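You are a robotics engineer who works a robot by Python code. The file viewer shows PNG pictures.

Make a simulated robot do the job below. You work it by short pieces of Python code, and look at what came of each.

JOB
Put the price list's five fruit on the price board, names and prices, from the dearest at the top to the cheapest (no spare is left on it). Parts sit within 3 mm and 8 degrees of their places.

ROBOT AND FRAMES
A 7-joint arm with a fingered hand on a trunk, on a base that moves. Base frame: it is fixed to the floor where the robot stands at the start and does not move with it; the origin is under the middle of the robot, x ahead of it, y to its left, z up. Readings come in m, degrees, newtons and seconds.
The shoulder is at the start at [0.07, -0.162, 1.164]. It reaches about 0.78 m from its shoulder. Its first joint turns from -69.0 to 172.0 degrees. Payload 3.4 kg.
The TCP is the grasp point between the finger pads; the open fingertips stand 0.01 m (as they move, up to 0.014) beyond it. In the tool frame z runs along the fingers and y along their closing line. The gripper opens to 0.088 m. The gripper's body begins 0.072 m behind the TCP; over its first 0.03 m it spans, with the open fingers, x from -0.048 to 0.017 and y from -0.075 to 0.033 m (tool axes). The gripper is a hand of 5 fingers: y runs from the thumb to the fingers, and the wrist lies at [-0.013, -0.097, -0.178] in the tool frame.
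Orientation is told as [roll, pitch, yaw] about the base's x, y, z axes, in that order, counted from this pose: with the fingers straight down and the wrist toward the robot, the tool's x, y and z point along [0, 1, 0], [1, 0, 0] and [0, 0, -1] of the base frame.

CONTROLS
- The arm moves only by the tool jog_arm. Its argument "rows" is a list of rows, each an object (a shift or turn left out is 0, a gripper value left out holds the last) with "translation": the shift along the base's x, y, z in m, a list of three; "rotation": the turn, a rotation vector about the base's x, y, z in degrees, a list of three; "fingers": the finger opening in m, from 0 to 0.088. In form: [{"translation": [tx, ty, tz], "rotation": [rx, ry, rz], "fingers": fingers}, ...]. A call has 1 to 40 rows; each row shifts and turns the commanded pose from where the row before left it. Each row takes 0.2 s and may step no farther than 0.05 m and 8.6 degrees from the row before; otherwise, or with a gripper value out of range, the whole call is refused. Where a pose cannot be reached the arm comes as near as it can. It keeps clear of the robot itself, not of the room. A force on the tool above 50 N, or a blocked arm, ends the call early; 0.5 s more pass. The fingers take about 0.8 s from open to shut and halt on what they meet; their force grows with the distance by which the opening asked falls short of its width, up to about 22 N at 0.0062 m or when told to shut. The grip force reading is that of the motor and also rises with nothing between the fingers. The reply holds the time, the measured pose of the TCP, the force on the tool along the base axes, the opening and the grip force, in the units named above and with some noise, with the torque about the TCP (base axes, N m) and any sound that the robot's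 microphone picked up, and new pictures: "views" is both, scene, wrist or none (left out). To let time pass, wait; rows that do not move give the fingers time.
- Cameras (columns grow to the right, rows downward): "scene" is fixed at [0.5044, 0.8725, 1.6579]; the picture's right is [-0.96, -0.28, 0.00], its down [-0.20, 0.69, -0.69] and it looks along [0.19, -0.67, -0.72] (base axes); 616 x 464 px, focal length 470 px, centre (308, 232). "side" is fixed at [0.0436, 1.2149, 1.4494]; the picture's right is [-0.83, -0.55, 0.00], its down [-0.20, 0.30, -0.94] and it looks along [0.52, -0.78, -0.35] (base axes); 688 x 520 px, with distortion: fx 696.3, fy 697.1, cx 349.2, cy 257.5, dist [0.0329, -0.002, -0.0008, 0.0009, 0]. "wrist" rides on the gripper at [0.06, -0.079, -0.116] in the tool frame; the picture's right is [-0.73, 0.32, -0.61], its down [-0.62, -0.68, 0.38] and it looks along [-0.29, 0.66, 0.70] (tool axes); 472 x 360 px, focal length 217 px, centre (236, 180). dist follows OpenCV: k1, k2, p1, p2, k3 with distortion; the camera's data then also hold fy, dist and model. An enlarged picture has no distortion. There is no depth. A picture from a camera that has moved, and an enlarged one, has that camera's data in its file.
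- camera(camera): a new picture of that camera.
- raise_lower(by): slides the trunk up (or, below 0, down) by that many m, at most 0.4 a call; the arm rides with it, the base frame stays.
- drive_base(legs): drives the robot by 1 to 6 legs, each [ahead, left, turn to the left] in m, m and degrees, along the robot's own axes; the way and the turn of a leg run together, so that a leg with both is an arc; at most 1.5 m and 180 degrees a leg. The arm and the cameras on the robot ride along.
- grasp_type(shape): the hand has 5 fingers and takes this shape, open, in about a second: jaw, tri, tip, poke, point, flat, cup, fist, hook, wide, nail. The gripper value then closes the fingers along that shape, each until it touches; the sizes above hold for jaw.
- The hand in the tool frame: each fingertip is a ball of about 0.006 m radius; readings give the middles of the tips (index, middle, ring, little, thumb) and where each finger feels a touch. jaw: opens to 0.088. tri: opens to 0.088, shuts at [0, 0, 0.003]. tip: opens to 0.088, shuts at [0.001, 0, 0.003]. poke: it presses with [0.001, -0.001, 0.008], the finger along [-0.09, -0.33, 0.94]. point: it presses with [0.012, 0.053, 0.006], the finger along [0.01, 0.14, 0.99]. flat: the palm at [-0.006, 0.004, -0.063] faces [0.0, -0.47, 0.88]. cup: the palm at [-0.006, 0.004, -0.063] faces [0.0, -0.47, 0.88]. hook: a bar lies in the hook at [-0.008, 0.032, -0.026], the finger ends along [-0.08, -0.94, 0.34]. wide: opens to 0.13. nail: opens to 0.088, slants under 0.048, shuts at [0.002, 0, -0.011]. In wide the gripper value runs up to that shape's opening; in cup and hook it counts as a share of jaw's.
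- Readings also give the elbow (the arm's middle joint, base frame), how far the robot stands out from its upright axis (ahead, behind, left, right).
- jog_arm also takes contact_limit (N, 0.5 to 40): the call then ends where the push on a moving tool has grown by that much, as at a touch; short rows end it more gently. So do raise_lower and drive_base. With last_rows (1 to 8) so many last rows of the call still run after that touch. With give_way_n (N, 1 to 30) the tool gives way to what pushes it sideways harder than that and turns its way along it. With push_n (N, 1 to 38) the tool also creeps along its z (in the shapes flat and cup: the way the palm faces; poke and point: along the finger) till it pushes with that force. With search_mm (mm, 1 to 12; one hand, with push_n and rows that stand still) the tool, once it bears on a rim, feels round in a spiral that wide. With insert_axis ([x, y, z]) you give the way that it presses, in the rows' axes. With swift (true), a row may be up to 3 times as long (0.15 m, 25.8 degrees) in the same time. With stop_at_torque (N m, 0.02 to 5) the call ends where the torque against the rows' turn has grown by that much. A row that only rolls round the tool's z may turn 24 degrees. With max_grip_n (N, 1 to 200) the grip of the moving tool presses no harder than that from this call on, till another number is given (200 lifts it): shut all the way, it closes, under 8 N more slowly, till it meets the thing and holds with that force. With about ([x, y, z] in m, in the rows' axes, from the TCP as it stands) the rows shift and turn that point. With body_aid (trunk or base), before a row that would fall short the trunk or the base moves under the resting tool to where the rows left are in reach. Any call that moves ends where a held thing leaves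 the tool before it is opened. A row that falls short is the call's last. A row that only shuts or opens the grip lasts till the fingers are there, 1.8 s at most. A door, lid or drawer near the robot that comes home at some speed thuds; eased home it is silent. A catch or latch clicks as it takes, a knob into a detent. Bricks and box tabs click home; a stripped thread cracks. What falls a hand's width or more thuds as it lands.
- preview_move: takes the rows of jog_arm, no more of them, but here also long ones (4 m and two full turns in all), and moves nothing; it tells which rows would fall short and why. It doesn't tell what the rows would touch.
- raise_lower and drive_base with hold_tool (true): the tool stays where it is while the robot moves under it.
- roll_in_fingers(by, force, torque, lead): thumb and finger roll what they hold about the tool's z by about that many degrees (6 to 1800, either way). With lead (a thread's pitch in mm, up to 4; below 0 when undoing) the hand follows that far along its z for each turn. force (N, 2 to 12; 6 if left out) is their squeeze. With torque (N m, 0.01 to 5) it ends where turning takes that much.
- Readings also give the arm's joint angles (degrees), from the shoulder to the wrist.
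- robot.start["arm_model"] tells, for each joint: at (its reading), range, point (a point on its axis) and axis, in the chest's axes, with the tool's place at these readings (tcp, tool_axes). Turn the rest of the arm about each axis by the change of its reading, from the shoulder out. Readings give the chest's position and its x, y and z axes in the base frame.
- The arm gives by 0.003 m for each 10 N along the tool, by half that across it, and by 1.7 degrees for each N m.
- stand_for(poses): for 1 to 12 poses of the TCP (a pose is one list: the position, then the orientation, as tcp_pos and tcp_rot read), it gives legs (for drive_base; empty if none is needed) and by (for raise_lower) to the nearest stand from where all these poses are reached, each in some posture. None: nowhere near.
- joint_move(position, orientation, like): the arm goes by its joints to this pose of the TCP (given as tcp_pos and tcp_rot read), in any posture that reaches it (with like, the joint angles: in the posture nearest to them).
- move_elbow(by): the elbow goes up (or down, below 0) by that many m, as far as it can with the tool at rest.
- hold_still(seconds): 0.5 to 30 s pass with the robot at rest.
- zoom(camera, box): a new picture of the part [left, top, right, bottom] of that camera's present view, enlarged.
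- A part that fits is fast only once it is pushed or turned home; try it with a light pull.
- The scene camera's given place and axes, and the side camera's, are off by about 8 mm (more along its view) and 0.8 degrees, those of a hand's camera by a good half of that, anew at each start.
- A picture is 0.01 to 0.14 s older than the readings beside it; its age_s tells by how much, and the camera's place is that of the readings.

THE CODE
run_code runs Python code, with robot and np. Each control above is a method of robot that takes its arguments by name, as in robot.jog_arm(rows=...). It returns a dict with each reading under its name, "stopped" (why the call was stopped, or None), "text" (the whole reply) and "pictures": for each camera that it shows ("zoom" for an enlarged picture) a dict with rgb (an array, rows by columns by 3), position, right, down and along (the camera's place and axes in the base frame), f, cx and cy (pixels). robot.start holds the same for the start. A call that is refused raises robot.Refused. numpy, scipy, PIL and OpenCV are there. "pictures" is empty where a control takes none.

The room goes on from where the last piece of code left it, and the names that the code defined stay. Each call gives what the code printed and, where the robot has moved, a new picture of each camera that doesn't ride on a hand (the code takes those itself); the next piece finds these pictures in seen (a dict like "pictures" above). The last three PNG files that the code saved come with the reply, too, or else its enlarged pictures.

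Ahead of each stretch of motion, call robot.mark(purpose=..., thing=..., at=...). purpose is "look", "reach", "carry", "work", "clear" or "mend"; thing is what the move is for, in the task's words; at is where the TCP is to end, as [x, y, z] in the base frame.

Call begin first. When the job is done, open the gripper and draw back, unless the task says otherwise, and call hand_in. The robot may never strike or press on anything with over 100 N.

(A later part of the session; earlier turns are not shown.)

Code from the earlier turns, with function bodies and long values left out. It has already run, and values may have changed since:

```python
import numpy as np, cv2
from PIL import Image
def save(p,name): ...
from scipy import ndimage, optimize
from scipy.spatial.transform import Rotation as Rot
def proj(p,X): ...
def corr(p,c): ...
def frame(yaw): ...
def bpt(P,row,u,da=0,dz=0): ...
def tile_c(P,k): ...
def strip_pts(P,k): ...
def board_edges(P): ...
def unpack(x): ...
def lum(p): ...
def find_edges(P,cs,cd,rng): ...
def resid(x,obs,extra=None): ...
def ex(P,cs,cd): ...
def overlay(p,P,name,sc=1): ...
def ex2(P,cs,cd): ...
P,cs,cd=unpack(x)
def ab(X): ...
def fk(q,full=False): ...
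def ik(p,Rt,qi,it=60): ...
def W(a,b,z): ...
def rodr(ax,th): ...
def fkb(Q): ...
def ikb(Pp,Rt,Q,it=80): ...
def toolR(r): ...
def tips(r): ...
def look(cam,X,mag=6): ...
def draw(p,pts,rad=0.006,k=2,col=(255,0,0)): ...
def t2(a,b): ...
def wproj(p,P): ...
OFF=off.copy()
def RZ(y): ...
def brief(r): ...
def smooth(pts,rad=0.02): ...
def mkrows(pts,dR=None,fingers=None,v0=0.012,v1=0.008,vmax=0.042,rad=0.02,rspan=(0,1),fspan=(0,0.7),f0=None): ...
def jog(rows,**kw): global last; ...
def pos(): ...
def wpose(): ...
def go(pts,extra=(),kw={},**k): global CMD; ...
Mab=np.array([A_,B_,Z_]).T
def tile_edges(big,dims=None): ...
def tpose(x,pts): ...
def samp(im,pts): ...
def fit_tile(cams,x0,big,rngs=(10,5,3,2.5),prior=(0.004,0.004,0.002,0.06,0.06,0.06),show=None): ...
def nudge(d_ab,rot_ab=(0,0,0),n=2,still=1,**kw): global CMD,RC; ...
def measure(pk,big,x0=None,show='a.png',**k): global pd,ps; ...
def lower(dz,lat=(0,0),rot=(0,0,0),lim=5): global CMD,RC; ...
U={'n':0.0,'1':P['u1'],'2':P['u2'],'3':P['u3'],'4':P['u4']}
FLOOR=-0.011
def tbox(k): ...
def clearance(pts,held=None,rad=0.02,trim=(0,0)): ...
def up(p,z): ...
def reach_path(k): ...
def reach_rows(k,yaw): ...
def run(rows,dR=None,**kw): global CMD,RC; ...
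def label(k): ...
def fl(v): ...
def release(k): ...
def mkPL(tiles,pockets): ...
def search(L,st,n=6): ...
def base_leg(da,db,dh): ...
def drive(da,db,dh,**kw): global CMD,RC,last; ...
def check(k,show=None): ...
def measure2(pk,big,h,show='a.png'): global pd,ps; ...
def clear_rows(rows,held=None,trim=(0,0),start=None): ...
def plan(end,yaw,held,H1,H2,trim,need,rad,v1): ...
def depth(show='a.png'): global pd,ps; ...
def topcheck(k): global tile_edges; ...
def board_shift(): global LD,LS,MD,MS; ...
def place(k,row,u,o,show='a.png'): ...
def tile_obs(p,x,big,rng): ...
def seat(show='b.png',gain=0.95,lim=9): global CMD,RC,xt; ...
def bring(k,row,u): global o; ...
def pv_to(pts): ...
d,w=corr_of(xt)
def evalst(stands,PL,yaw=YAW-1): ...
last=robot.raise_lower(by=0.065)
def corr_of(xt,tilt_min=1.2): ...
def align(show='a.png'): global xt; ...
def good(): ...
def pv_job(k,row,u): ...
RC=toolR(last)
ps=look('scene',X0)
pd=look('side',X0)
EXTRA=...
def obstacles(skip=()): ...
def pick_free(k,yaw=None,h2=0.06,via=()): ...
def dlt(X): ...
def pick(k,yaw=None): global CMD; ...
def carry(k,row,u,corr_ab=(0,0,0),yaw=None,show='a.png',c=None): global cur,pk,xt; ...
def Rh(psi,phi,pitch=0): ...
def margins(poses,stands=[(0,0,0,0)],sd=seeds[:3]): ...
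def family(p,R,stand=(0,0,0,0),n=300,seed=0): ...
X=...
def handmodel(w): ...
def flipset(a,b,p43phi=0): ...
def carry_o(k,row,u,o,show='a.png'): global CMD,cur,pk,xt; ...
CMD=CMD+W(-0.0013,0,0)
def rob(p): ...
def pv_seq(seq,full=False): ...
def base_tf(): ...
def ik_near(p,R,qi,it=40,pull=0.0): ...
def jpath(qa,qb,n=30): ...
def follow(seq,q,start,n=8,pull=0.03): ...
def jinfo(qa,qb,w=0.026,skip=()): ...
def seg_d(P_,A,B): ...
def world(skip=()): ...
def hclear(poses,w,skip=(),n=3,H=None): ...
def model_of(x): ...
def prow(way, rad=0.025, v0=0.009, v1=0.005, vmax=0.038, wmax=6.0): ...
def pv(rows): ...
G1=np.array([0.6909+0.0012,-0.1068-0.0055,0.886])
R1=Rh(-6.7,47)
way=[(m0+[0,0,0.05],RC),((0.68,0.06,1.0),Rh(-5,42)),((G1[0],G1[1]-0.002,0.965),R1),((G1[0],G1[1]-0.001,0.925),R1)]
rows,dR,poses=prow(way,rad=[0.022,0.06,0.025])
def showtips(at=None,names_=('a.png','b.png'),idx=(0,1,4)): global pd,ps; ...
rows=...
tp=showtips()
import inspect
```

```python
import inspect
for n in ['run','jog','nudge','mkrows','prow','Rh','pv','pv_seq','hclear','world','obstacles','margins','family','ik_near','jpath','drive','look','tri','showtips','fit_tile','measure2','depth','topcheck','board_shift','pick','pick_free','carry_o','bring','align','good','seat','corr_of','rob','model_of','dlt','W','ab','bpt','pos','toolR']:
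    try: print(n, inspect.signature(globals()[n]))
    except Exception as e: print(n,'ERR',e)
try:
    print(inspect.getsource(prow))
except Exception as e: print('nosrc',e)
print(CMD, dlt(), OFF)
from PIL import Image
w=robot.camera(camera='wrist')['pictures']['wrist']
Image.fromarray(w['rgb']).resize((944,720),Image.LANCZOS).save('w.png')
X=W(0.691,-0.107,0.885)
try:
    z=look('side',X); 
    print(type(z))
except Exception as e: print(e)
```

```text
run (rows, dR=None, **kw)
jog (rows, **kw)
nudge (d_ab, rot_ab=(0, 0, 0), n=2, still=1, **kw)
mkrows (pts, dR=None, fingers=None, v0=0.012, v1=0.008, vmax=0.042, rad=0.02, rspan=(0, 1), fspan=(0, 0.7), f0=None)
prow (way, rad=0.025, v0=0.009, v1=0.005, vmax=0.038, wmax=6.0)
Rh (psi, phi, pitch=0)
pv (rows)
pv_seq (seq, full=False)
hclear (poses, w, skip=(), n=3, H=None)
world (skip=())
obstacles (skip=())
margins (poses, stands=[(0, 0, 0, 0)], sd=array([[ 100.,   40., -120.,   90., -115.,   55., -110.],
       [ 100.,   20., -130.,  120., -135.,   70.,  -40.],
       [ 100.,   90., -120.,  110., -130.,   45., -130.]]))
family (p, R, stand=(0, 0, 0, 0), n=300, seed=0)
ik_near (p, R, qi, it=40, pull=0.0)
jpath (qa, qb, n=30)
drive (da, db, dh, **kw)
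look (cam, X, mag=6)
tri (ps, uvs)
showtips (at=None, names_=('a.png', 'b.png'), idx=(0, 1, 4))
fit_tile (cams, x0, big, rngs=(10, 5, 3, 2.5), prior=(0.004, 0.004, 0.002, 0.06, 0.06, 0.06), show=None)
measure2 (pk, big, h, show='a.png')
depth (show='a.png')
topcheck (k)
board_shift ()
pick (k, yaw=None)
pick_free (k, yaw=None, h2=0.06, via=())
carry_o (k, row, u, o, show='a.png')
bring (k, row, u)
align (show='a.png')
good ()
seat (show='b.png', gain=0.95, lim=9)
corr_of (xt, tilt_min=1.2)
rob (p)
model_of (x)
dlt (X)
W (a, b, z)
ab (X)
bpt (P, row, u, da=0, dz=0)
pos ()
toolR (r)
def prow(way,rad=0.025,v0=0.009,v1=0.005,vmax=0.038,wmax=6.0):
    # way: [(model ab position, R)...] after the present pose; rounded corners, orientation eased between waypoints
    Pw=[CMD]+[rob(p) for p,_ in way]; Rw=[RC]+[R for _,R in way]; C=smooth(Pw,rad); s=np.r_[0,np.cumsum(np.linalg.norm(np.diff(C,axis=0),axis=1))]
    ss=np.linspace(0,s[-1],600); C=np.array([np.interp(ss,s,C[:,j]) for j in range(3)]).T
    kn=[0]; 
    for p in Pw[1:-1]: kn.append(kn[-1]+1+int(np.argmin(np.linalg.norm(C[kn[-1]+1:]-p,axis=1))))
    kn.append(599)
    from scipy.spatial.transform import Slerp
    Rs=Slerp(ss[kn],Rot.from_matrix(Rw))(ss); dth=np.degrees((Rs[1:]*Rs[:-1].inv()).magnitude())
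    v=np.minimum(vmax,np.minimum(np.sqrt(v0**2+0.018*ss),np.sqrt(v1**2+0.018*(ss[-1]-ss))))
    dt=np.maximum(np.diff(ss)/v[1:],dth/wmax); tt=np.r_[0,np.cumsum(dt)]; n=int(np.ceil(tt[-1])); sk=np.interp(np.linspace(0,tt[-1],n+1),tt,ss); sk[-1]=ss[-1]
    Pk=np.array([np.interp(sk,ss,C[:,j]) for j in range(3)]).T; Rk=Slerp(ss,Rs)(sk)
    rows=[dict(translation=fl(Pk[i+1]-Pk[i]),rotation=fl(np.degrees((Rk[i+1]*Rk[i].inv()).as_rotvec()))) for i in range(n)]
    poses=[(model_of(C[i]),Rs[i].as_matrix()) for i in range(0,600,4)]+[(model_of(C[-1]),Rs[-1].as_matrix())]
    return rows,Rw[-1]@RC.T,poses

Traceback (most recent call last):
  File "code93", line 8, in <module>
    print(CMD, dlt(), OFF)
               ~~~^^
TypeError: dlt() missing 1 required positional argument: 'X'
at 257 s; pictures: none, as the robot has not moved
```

```python
tp=showtips(at=W(0.691,-0.107,0.885))
w=robot.camera(camera='wrist')['pictures']['wrist']
Image.fromarray(w['rgb']).resize((944,720),Image.LANCZOS).save('w.png')
print(ab(tp).round(4))
```

```text
[[ 0.7017 -0.1022  0.891 ]
 [ 0.7016 -0.1133  0.88  ]
 [ 0.6812 -0.1587  0.9055]
 [ 0.6797 -0.1692  0.9033]
 [ 0.6812 -0.1064  0.8853]]
at 257 s; pictures: a.png, b.png, w.png
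```

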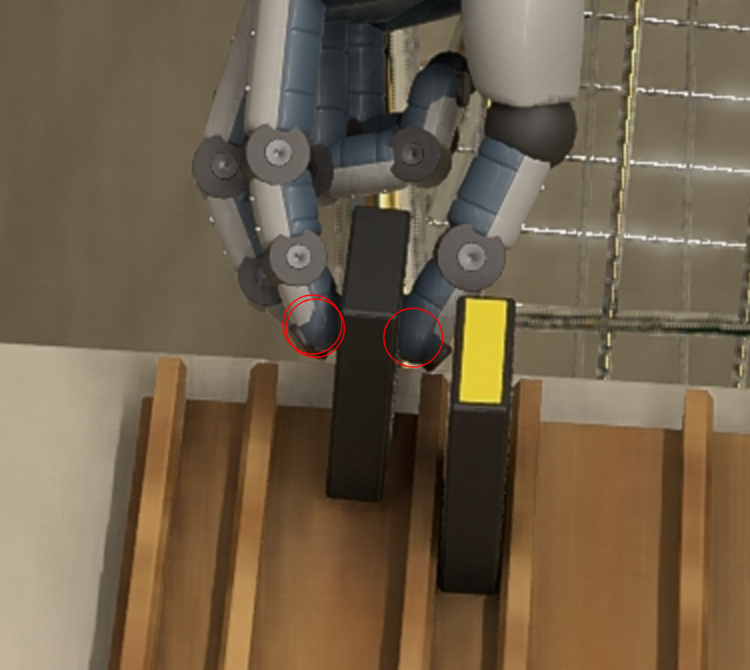

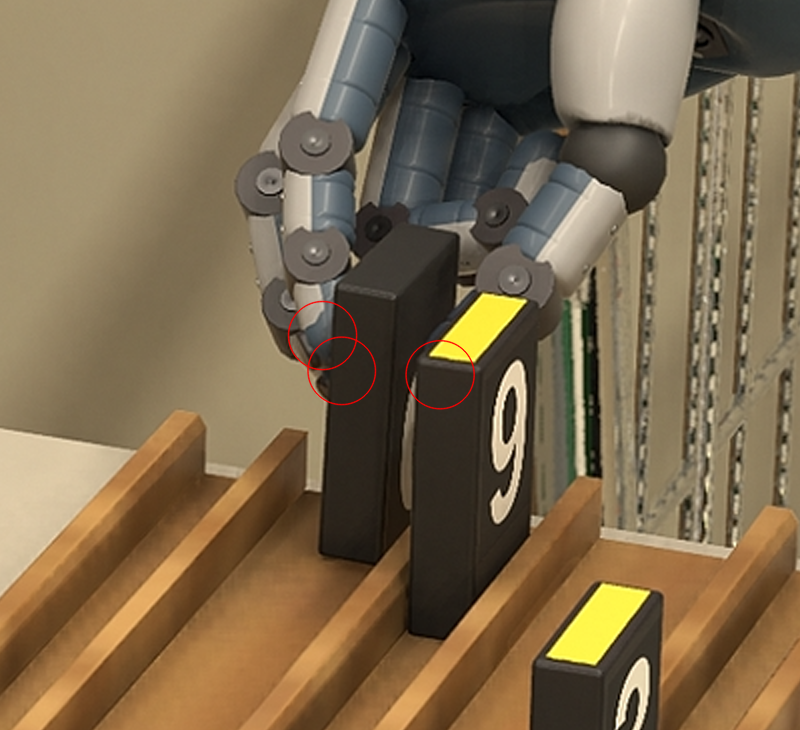

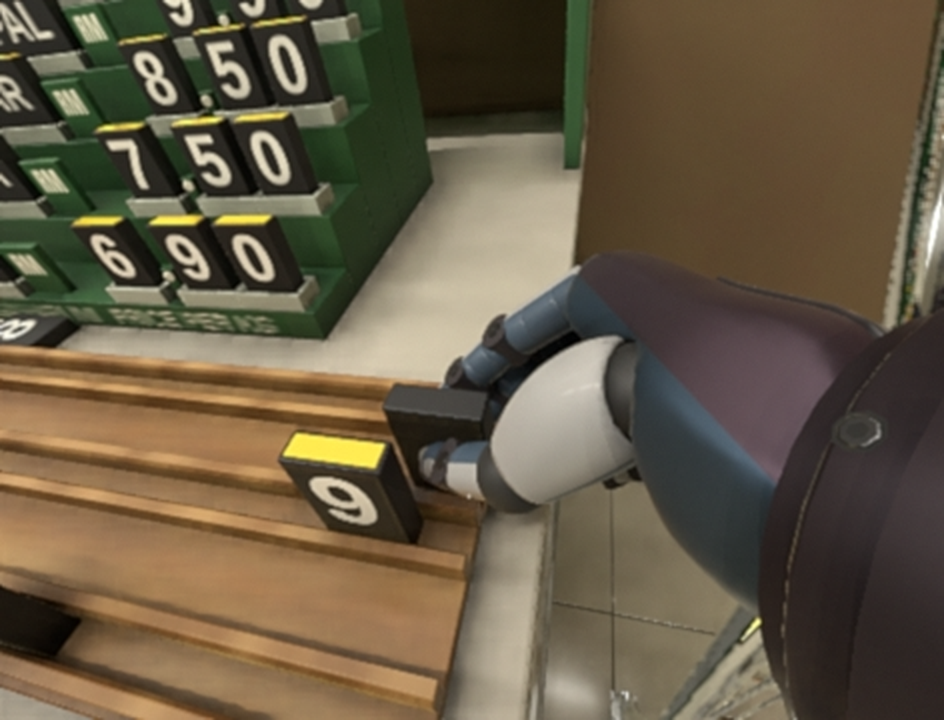

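```python
p0=model_of(CMD); print(p0.round(4), model_of(pos()).round(4))
R1=RC.copy()
# tile pose in tool frame
Rm=toolR(last); pm=model_of(pos())
Rt0=Rot.from_euler('z',-6.7,degrees=True).as_matrix()@Rot.from_euler('x',180,degrees=True).as_matrix()   # tile axes in model frame (z = yellow)
ct0=np.array([0.6914,-0.107,0.880])
Rm_=Mab.T@Rm
REL=(Rm_.T@(ct0-pm),Rm_.T@Rt0)
def tile_at(p,R,REL=None):
    REL=REL or globals()['REL']; R_=Mab.T@R; return np.array(p)+R_@REL[0],R_@REL[1]
def corners(c,Rt): return np.array([c+Rt@np.array([i*0.006,j*0.017,k*0.026]) for i in(-1,1) for j in(-1,1) for k in(-1,1)])
Rs=Rh(0,-28); c,Rt=tile_at((0.722,0.20,0.89),Rs); print(c,Rt.round(3),corners(c,Rt).round(4))
way=[((p0[0],p0[1],p0[2]+0.075),R1),((0.69,0.08,0.98),Rh(-3,42)),((0.722,0.20,0.94),Rs),((0.7225,0.20,0.894),Rs)]
rows,dR,poses=prow(way); print(len(rows),pv(rows)); print(hclear(poses[8:],0.008,skip=('flip0','trolley')))
# tile clearance
O=world(('flip0','trolley')); best=[]
for i,(p,R) in enumerate(poses):
    c,Rt=tile_at(p,R); g=np.array([c+Rt@np.array([i_*0.006,j*0.017,k*0.026]) for i_ in(-1,1) for j in(-1,0,1) for k in(-1,0,1)])
    for k,(lo,hi) in O.items(): best.append((round(float(np.linalg.norm(np.maximum(0,np.maximum(lo-g,g-hi)),axis=1).min())*1000,1),k,i))
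d={}
for b in sorted(best): d.setdefault(b[1],b)
print(list(d.values())[:10])
```

```text
[ 0.6918 -0.1093  0.888 ] [ 0.6928 -0.1095  0.8873]
[0.7203 0.1936 0.8858] [[ 1.    -0.001 -0.003]
 [-0.004 -0.266 -0.964]
 [-0.     0.964 -0.266]] [[0.7144 0.2232 0.8763]
 [0.7142 0.173  0.8625]
 [0.7143 0.2141 0.9091]
 [0.7141 0.164  0.8953]
 [0.7264 0.2231 0.8763]
 [0.7262 0.173  0.8625]
 [0.7263 0.2141 0.9091]
 [0.7261 0.164  0.8953]]
23 every row is in reach
[(6.8, 'M0', 2, 0), (19.9, 'rail2+1', 0, 142), (22.4, 'RM0', 7, 142)]
[(0.7, 'rack', 0), (4.3, 'rail2-1', 150), (4.7, 'rail2+1', 150), (5.4, 'rail1+1', 0), (7.6, 'table', 0), (13.5, 'M0', 0), (18.9, 'flat8', 150), (22.9, 'rail1-1', 0), (49.5, 'step0', 150), (50.9, 'rim0', 150)]
at 257 s; pictures: scene, side
```

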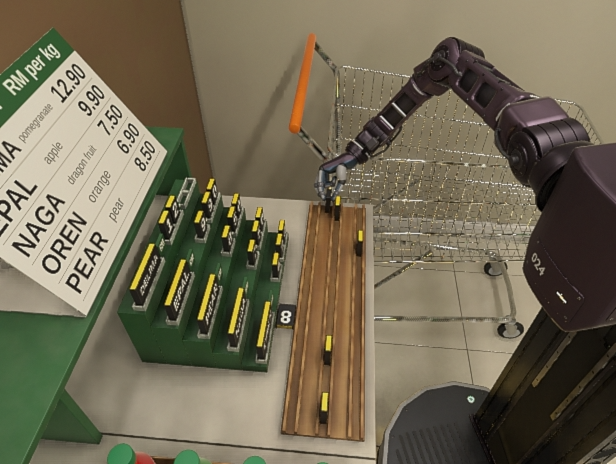

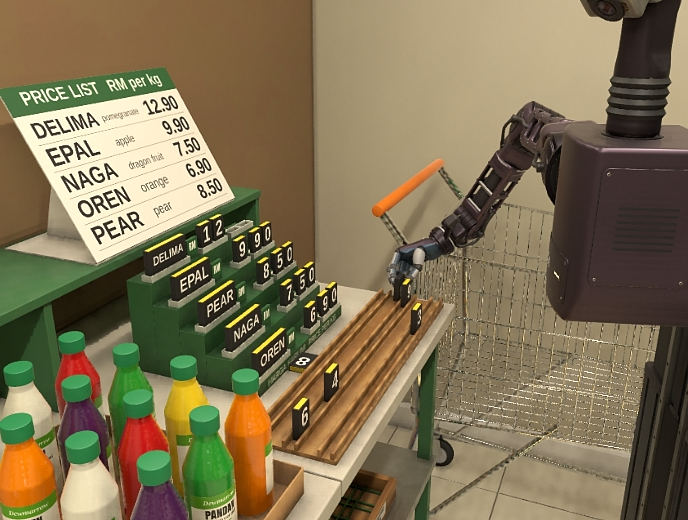

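```python
way=[((p0[0],p0[1],p0[2]+0.075),R1),((0.69,0.08,0.98),Rh(-3,42)),((0.7234,0.198,0.94),Rs),((0.7234,0.198,0.898),Rs)]
rows,dR,poses=prow(way,v0=0.006,vmax=0.03,wmax=5.5); t=pv(rows); print(len(rows),t); assert t.startswith('every')
robot.mark(purpose='mend',thing='digit 0 tile that landed upside down: set it on its side in the rack to regrip it',at=fl(rob((0.7234,0.198,0.882))))
r=run(rows+[dict(translation=[0,0,0])],dR)
print(last['touch'])
c,Rt=tile_at(model_of(pos()),toolR(last)); print(c.round(4),Rt.round(3))
def drawbox(p,c,Rt,k=2,col=(255,0,0),im=None):
    im=cv2.resize(p['rgb'],None,fx=k,fy=k,interpolation=cv2.INTER_CUBIC).copy() if im is None else im
    C=corners(c,Rt)@Mab.T; uv=(proj(p,C)*k-0.5)*16
    for i in range(8):
        for b in (1,2,4):
            if not i&b: cv2.line(im,tuple(uv[i].astype(int)),tuple(uv[i|b].astype(int)),col,1,cv2.LINE_AA,4)
    return im
def showbox(c,Rt,n=('a.png','b.png')):
    global ps,pd
    ps=look('scene',Mab@c); pd=look('side',Mab@c); save(drawbox(ps,c,Rt)[130:800,250:1000],n[0]); save(drawbox(pd,c,Rt)[150:880,300:1100],n[1])
showbox(c,Rt)
```

```text
25 every row is in reach
t 263.8 ab [0.7158 0.1955 0.9035] rot [-28.3, 0.2, 11.3] F [-0.9, 0.4, -0.3] Tq [-0.03, 0.02, 0.02] w 0.0064 g 8.0 q [ 104   23 -147  117 -130   79  -65] stop None
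   meas-cmd mm [0.9 0.6 1.4] tips [[0.0084, 0.008, 0.0035], [-0.0073, 0.0075, 0.0035], [0.0009, -0.0133, 0.0026]]
[[0.0083, 0.0037, 0.0049], [-0.0074, 0.0036, 0.0029], None, None, [0.001, -0.0078, 0.0029]]
[0.7226 0.1921 0.8953] [[ 1.     0.002 -0.005]
 [-0.004 -0.261 -0.965]
 [-0.003  0.965 -0.26 ]]
at 264 s; pictures: scene, side, a.png, b.png
```

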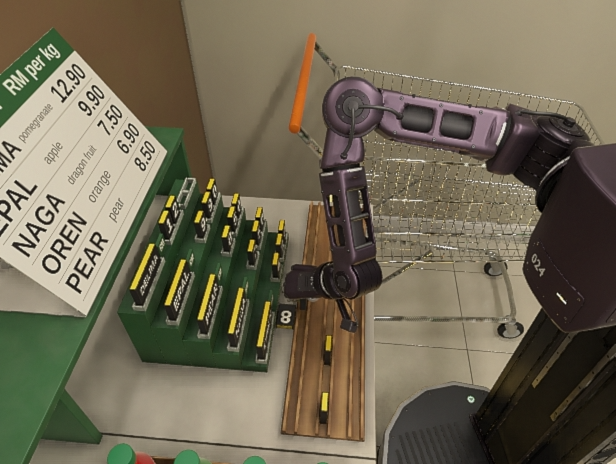

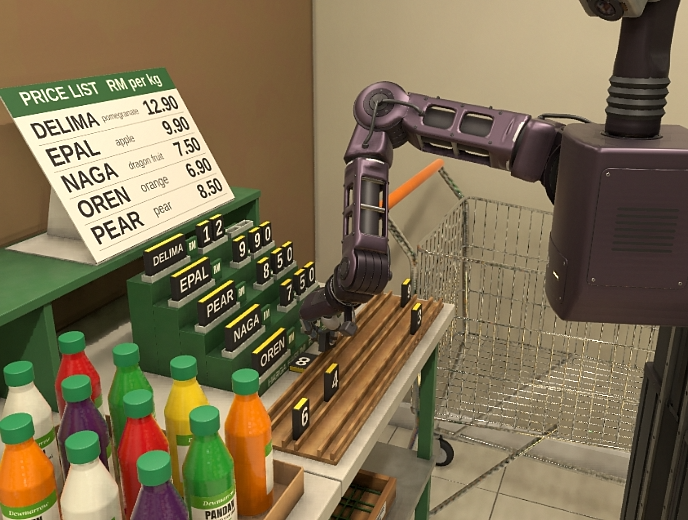

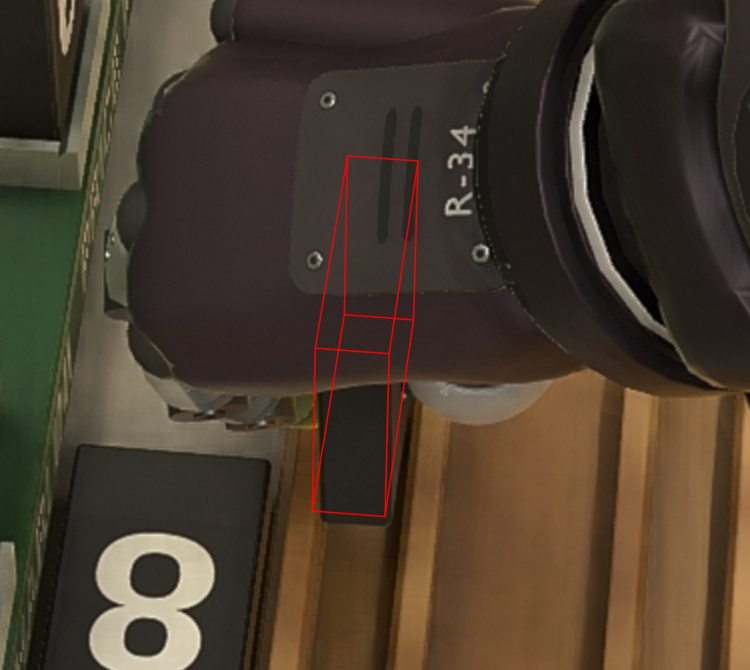

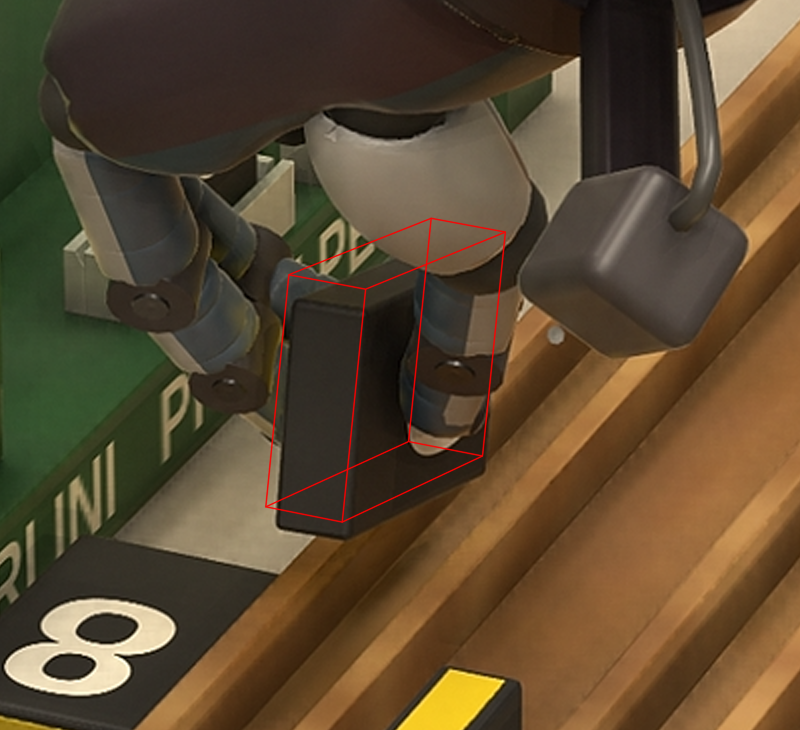

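```python
def fitpts(c,Rt,obs,prior=(0.004,0.004,0.004,0.05,0.05,0.05)):
    # obs: (cam, (i,j,k) corner signs, (u,v) in the shown crop)
    def pose(x): return c+x[:3],Rot.from_rotvec(x[3:]).as_matrix()@Rt
    def res(x):
        cc,RR=pose(x); R=[x/np.array(prior)]
        for p,s,uv in obs:
            off=np.array([250,130]) if p['cam']=='scene' else np.array([300,150])
            R.append((proj(p,Mab@(cc+RR@(np.array(s)*[0.0057,0.0167,0.0257])))[0]*2-off-uv)/2.5)
        return np.concatenate(R)
    r=optimize.least_squares(res,np.zeros(6),x_scale=[1e-3]*3+[0.02]*3); print('res',r.fun[6:].round(1),'shift',(r.x[:3]*1000).round(1),np.degrees(r.x[3:]).round(1)); return pose(r.x)
obs=[(pd,(-1,-1,-1),(346,537)),(pd,(1,-1,-1),(278,528)),(pd,(-1,1,-1),(362,308)),(pd,(1,1,-1),(294,303)),(pd,(-1,-1,1),(484,473)),(ps,(1,-1,-1),(323,522)),(ps,(-1,-1,-1),(388,525))]
c1,Rt1=fitpts(c,Rt,obs); print(c1.round(4),Rt1.round(3)); print(corners(c1,Rt1).round(4))
# rail overlay
for p,nm,sl in ((ps,'a.png',np.s_[130:800,250:1000]),(pd,'b.png',np.s_[150:880,300:1100])):
    im=drawbox(p,c1,Rt1)
    for a in (0.7217-0.0068,0.7217+0.0068,0.7217-0.0122,0.7217+0.0122):
        uv=(proj(p,np.array([W(a,0.12,0.8622),W(a,0.30,0.8622)]))*2-0.5)*16; cv2.line(im,tuple(uv[0].astype(int)),tuple(uv[1].astype(int)),(0,255,255),1,cv2.LINE_AA,4)
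    save(im[sl],nm)
```

```text
res [ 1.   1.  -1.  -0.1  0.9  0.8 -1.2 -1.7  0.2 -0.  -0.7 -0.1  0.8 -0. ] shift [-0.3  0.1 -3.2] [-0.   1.7  0.9]
[0.7222 0.1922 0.8921] [[ 0.999  0.036  0.003]
 [ 0.012 -0.26  -0.966]
 [-0.034  0.965 -0.26 ]]
[[0.7156 0.2216 0.8826]
 [0.7157 0.1714 0.8691]
 [0.7168 0.2128 0.9154]
 [0.7169 0.1626 0.9019]
 [0.7276 0.2218 0.8822]
 [0.7277 0.1716 0.8687]
 [0.7288 0.213  0.915 ]
 [0.7289 0.1627 0.9015]]
at 264 s; pictures: a.png, b.png
```

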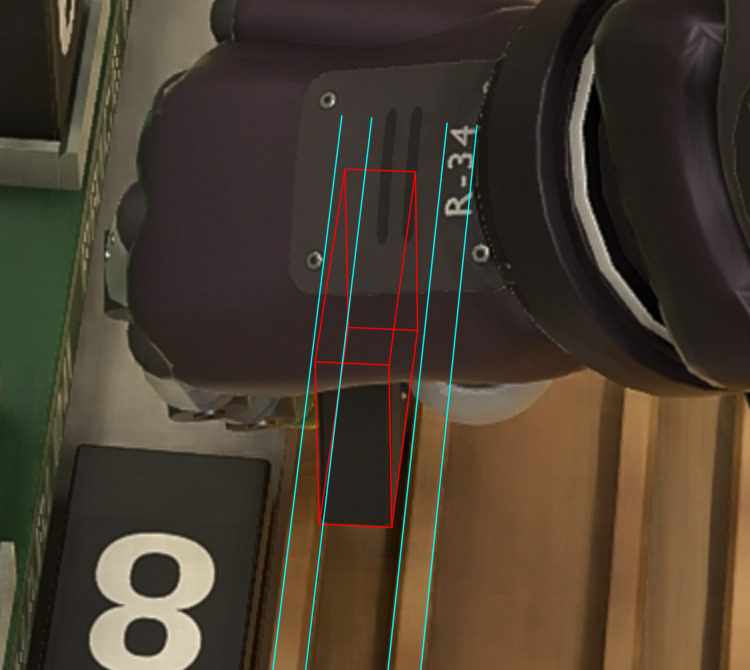

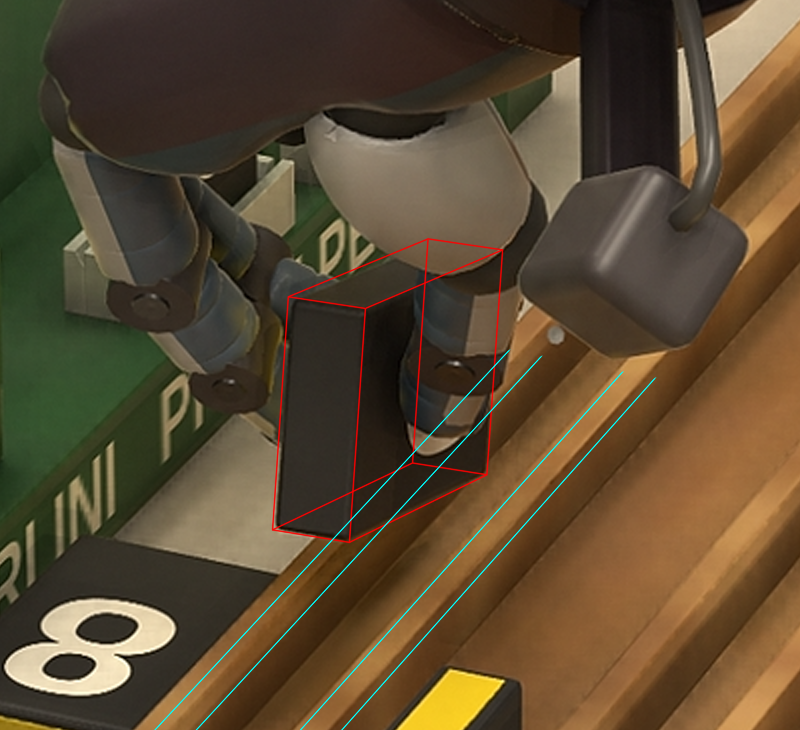

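```python
rows=[dict(translation=[0,0,-d]) for d in (0.003,0.004,0.004,0.003,0.0025,0.002)]+[dict(translation=[0,0,0])]
t=pv(rows); print(t); assert t.startswith('every')
pm0=model_of(pos()); R_=Mab.T@toolR(last); REL=(R_.T@(c1-pm0),R_.T@Rt1)
r=run(rows,contact_limit=6)
c,Rt=tile_at(model_of(pos()),toolR(last),REL); print(c.round(4),last['touch'])
showbox(c,Rt)
```

```text
every row is in reach
t 265.4 ab [0.7155 0.1952 0.8846] rot [-28.3, 0.2, 11.3] F [0.8, 0.0, 2.7] Tq [-0.05, -0.01, -0.02] w 0.0072 g 8.2 q [ 101   22 -147  114 -132   78  -64] stop None
   meas-cmd mm [0.7 0.2 1. ] tips [[0.0084, 0.008, 0.0035], [-0.0076, 0.008, 0.0024], [0.0009, -0.0133, 0.0026]]
[0.722  0.1918 0.8732] [[0.0083, 0.0036, 0.0043], [-0.0074, 0.0042, 0.0026], None, None, [0.0002, -0.0083, 0.003]]
at 265 s; pictures: scene, side, a.png, b.png
```

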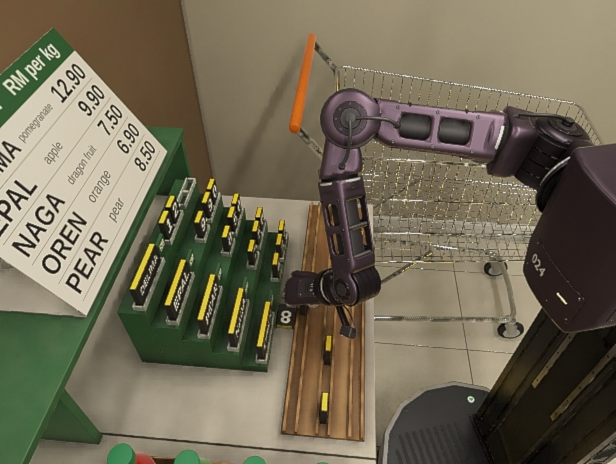

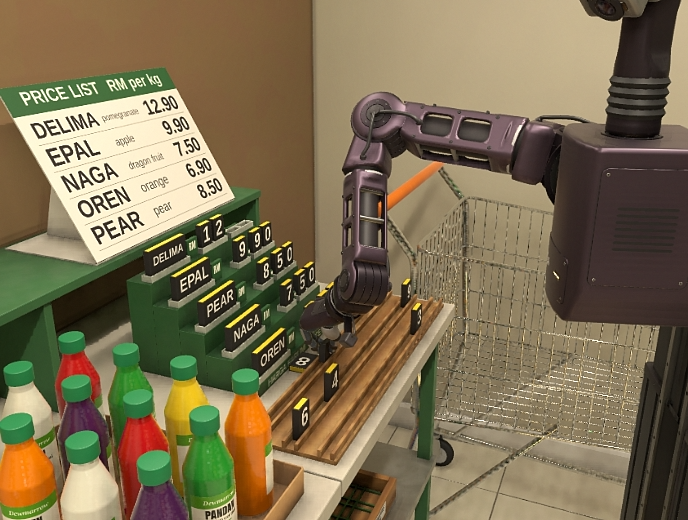

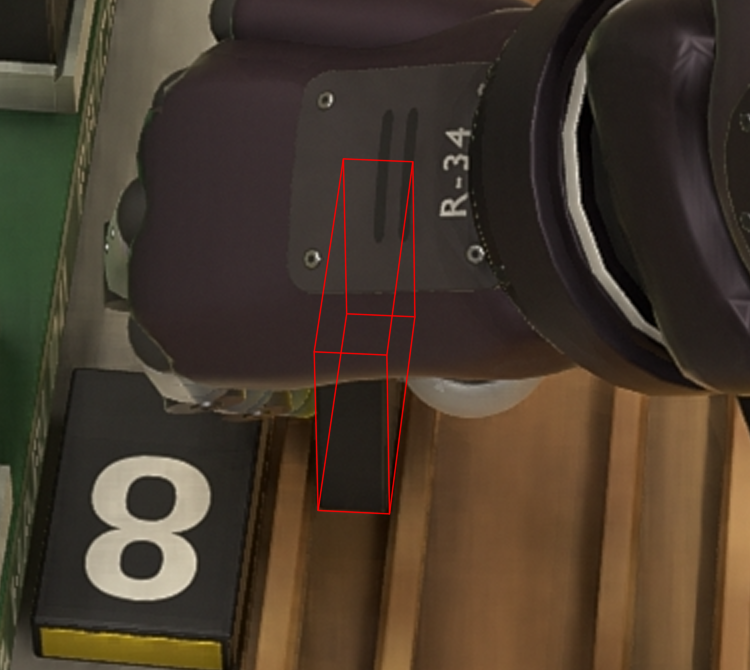

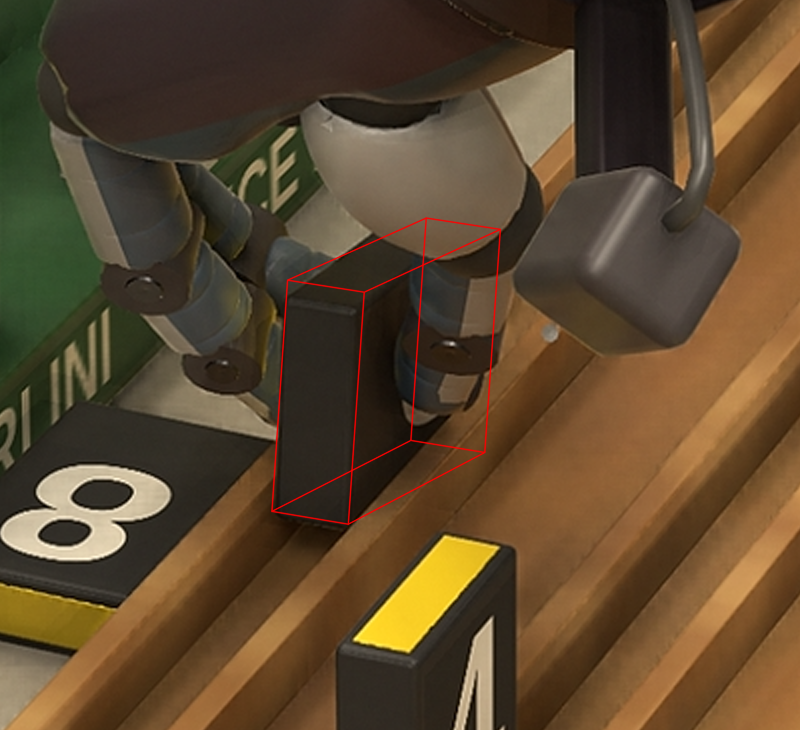

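```python
r=run([dict(fingers=0.0175),dict(translation=[0,0,0.002],fingers=0.026)])
c=np.array([0.7217,0.197,0.871]); Rt=Rot.from_euler('x',90,degrees=True).as_matrix(); print(Rt.round(2))
showbox(c,Rt)
```

```text
t 266.9 ab [0.7151 0.1968 0.8864] rot [-28.3, 0.2, 11.3] F [-0.2, 0.7, 0.3] Tq [0.04, 0.03, -0.02] w 0.0241 g 0.1 q [ 101   22 -147  115 -132   78  -64] stop None
   meas-cmd mm [0.3 1.8 0.8] tips [[0.0072, 0.0187, 0.0036], [-0.007, 0.0183, 0.0045], [0.0, -0.0201, 0.0031]]
[[ 1.  0.  0.]
 [ 0.  0. -1.]
 [ 0.  1.  0.]]
at 267 s; pictures: scene, side, a.png, b.png
```

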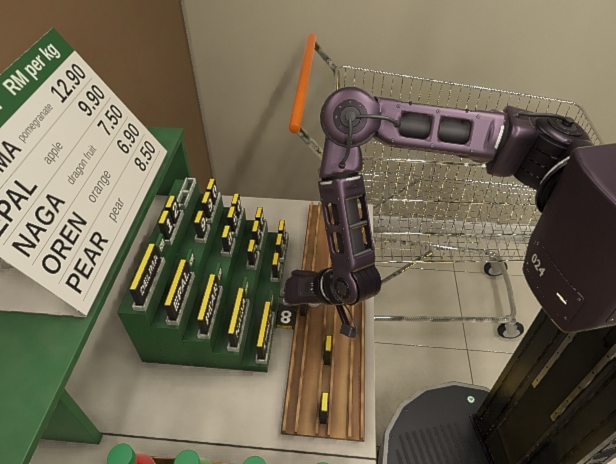

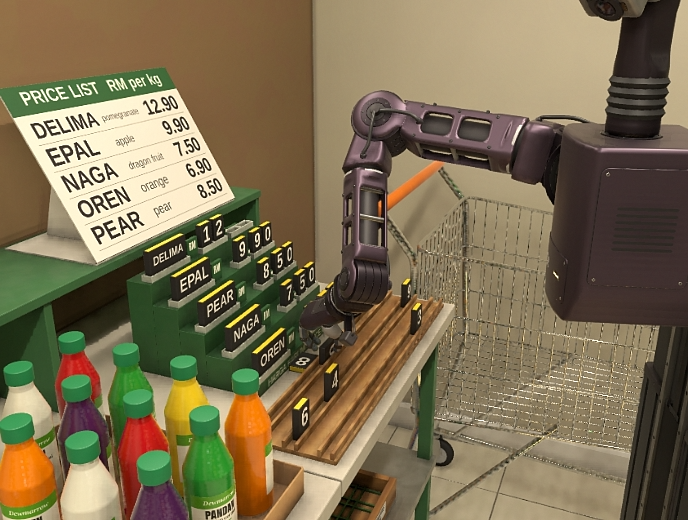

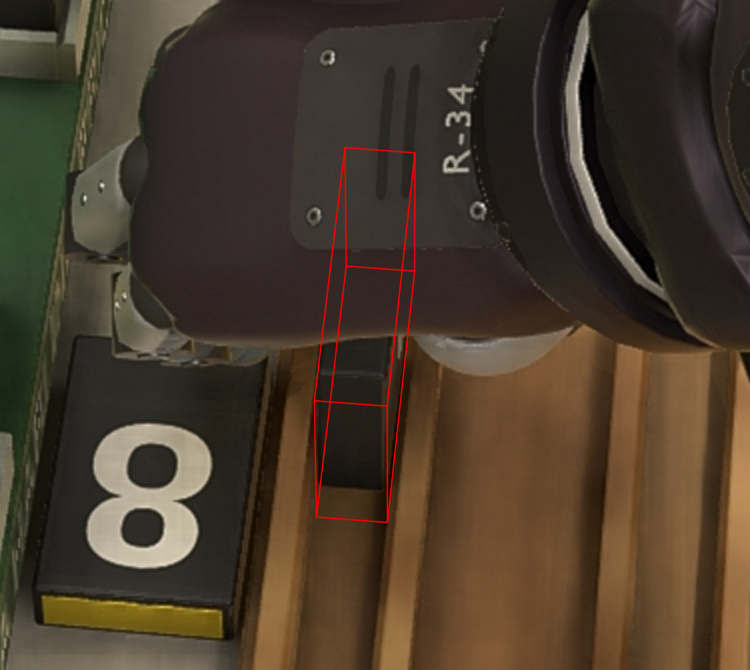

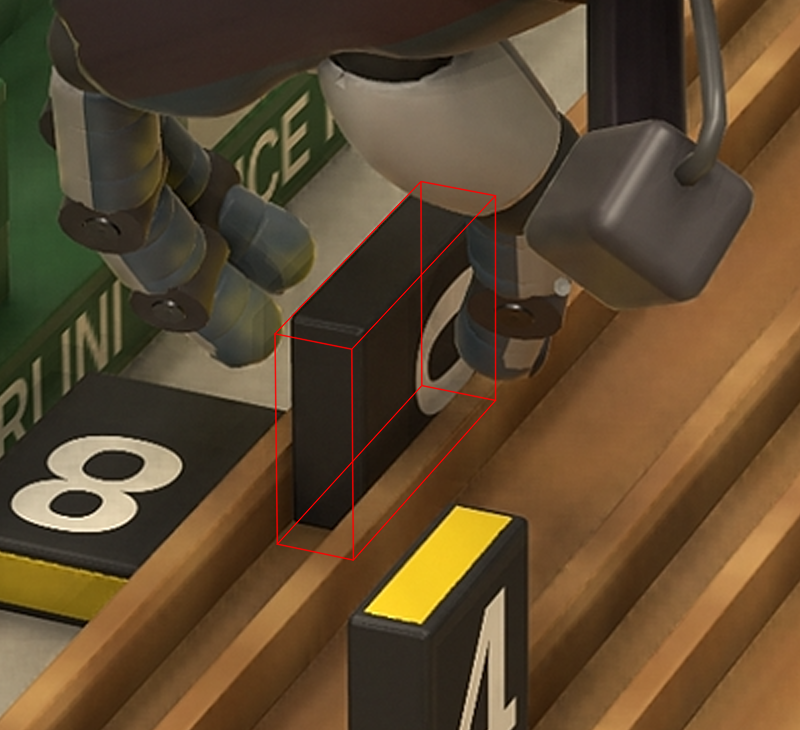

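```python
obs=[(pd,(1,-1,-1),(295,523)),(pd,(-1,1,-1),(363,331)),(pd,(1,1,-1),(294,318)),(ps,(1,-1,-1),(323,486)),(ps,(-1,1,-1),(387,377)),(ps,(1,1,-1),(321,373))]
c2,Rt2=fitpts(c,Rt,obs,prior=(0.001,0.01,0.0005,0.005,0.04,0.02)); print(c2.round(4),Rt2.round(3))
EXTRA.pop('flip0',None); EXTRA['side0']=(c2-[0.006,0.026,0.017],c2+[0.006,0.026,0.017])
R2=Rh(0,47); g2=np.array([0.7222,c2[1]-0.0105,0.8775])
pn=model_of(CMD); print(pn)
for lift in (0.02,0.03):
    way=[((pn[0],pn[1]-0.002,pn[2]+lift),Rh(0,-20)),((0.7222,g2[1],g2[2]+lift+0.004),Rh(0,44)),(tuple(g2),R2)]
    rows,dR,poses=prow(way,rad=0.008,v0=0.008,v1=0.004,wmax=6); print(lift,len(rows),pv(rows)); print(hclear(poses,0.026,skip=('trolley',),n=5))
print(robot.preview_move(rows=rows)['text'])
```

```text
res [ 0.4  0.2  1.   0.2 -0.5 -0.2 -0.5  0.4  0.3  0.2 -0.8 -0.3] shift [-0.  -5.4  0.2] [-0.   0.3 -0.1]
[0.7217 0.1916 0.8712] [[ 1.     0.005 -0.002]
 [-0.002  0.    -1.   ]
 [-0.005  1.     0.   ]]
[0.7234 0.198  0.8815]
0.02 14 every row is in reach
[(4.4, 'rail2+1', 1, 150), (4.8, 'side0', 2, 24), (7.4, 'flat8', 1, 150), (8.8, 'rail2-1', 2, 150), (9.9, 'rack', 1, 150)]
0.03 15 every row is in reach
[(4.4, 'rail2+1', 1, 150), (4.8, 'side0', 2, 17), (7.4, 'flat8', 1, 150), (8.8, 'rail2-1', 2, 150), (9.9, 'rack', 1, 150)]
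every row is in reach
fingertips at the last pose, as now bent (base frame): [[0.682, 0.326, 0.884], [0.684, 0.317, 0.874], [0.668, 0.265, 0.9], [0.67, 0.254, 0.896], [0.645, 0.313, 0.88]]
at 267 s; pictures: scene, side
```

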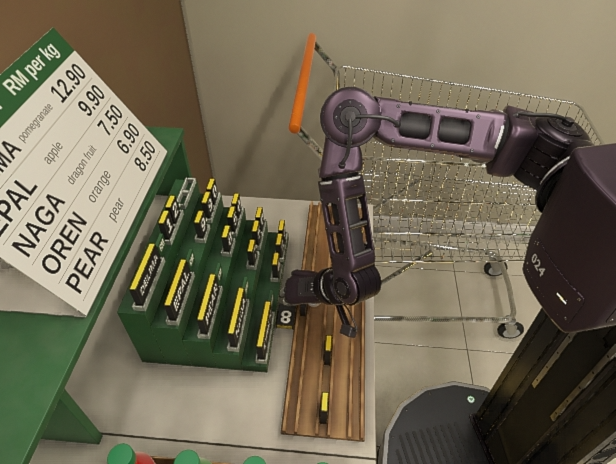

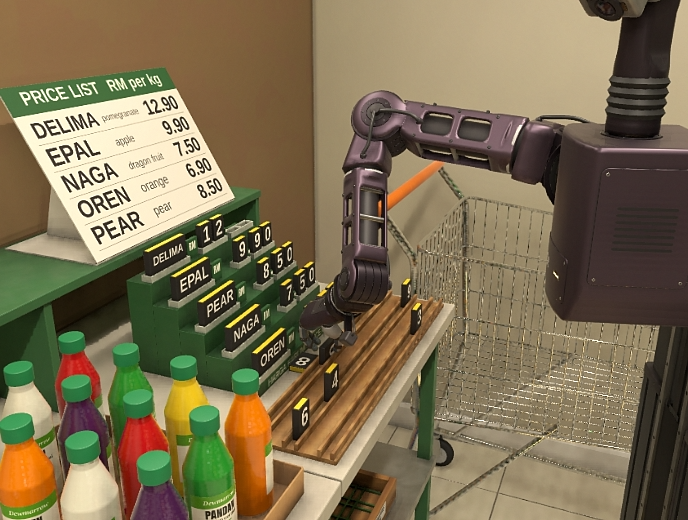

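```python
pk44=ab(bpt(P,4,U['4'])); print(pk44, FLOOR)
R3=Rh(0,-43); e3=pk44+[0.0005,0.0063,0.0365+0.006]
C0,R0_=CMD.copy(),RC.copy()
way=[((pn[0],pn[1]-0.002,pn[2]+0.028),Rh(0,-20)),((0.7222,g2[1],g2[2]+0.032),Rh(0,44)),(tuple(g2),R2)]
rowsA,dRA,posesA=prow(way,rad=0.008,v0=0.008,v1=0.004,wmax=6)
try:
    CMD=rob(g2); RC=R2
    for nm,wayB in dict(
        a=[((g2[0],g2[1],g2[2]+0.06),R2),((0.76,0.16,1.07),Rh(0,0)),((0.90,0.07,1.135),Rh(0,-35)),((e3[0],e3[1],e3[2]+0.06),R3),(tuple(e3),R3)],
        b=[((g2[0],g2[1],g2[2]+0.06),Rh(0,42)),((0.75,0.17,1.05),Rh(0,-10)),((0.88,0.09,1.125),Rh(0,-38)),((e3[0],e3[1],e3[2]+0.06),R3),(tuple(e3),R3)]).items():
        rowsB,dRB,posesB=prow(wayB,v0=0.006,vmax=0.03,wmax=5.5)
        # merge rows for the preview
        def merge(rows,k=2):
            out=[]
            for i in range(0,len(rows),k):
                t=np.sum([q['translation'] for q in rows[i:i+k]],axis=0); R=Rot.identity()
                for q in rows[i:i+k]: R=Rot.from_rotvec(np.radians(q.get('rotation',[0,0,0])))*R
                out.append(dict(translation=fl(t),rotation=fl(np.degrees(R.as_rotvec()))))
            return out
        print(nm,len(rowsB),pv(rowsA+rowsB if len(rowsA+rowsB)<=40 else merge(rowsA)+rowsB)); print(hclear(posesB[10:],0.008,skip=('trolley','side0'),n=5), hclear(posesB[-1:],0.024,skip=('trolley','side0'),n=5))
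finally: CMD,RC=C0,R0_
```

```text
[0.9796 0.0268 1.0233] -0.011
a 24 every row is in reach
[(20.8, 'M2', 17, 0), (27.1, 'shelf', 6, 140), (28.9, 'sign', 7, 139), (29.7, 'rim4', 0, 140), (35.7, 'rail2+1', 1, 0)] [(20.4, 'shelf', 3, 0), (22.3, 'sign', 7, 0), (30.7, 'rim4', 0, 0), (36.9, 'F8', 2, 0), (40.7, 'step4', 0, 0)]
b 25 every row is in reach
[(21.7, 'M2', 17, 0), (27.1, 'shelf', 6, 140), (28.9, 'sign', 7, 139), (29.7, 'rim4', 0, 140), (35.5, 'rail2+1', 1, 0)] [(20.4, 'shelf', 3, 0), (22.3, 'sign', 7, 0), (30.7, 'rim4', 0, 0), (36.9, 'F8', 2, 0), (40.7, 'step4', 0, 0)]
at 267 s; pictures: scene, side
```

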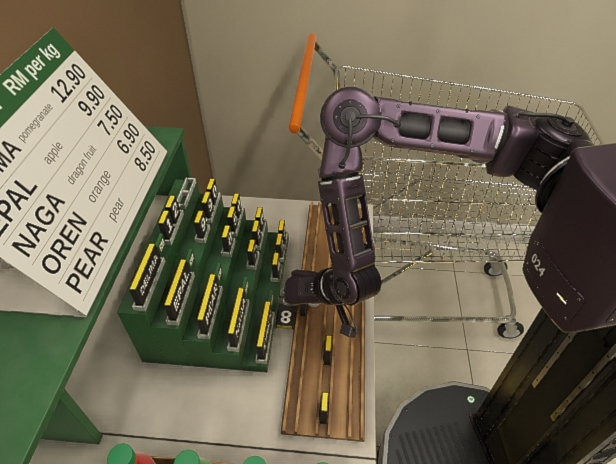

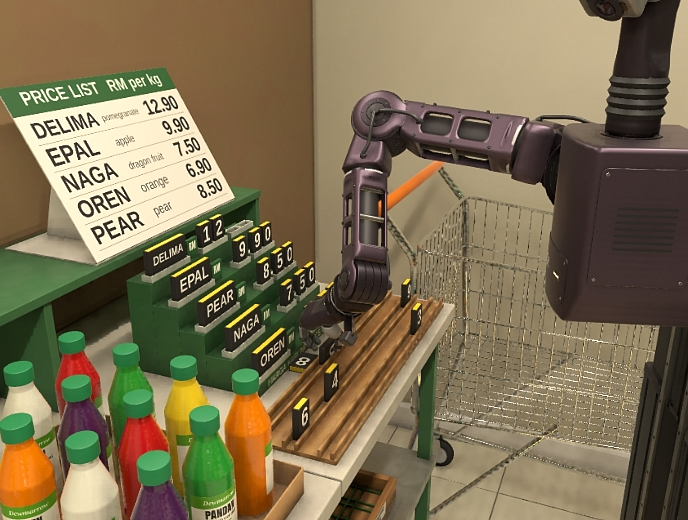

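```python
g2=np.array([0.7222,c2[1]-0.0105,0.8782])
way=[((pn[0],pn[1]-0.002,pn[2]+0.028),Rh(0,-20)),((0.7222,g2[1],g2[2]+0.032),Rh(0,44)),(tuple(g2),R2)]
rowsA,dRA,posesA=prow(way,rad=0.008,v0=0.008,v1=0.004,wmax=6); rowsA[1]['fingers']=0.028
t=pv(rowsA); assert t.startswith('every')
robot.mark(purpose='mend',thing='digit 0 tile lying on its side: grip it anew by its yellow end',at=fl(rob(g2)))
r=run(rowsA+[dict(translation=[0,0,0])],dRA)
tp=showtips(); print(ab(tp).round(4)); print(model_of(pos()))
```

```text
t 271.2 ab [0.7135 0.1769 0.885 ] rot [46.8, 0.1, 11.2] F [0.1, -0.3, 0.3] Tq [0.03, 0.0, 0.03] w 0.0258 g 0.1 q [  12   72  -49  111 -164   13  -73] stop None
   meas-cmd mm [ 0.  -1.1  2.7] tips [[0.007, 0.0206, 0.0037], [-0.0073, 0.0198, 0.004], [0.0, -0.0201, 0.0031]]
[[0.7428 0.1874 0.8834]
 [0.742  0.1778 0.8728]
 [0.7158 0.1321 0.8975]
 [0.7147 0.1203 0.8938]
 [0.7021 0.1822 0.8788]]
[0.7222 0.1799 0.8809]
at 271 s; pictures: scene, side, a.png, b.png
```

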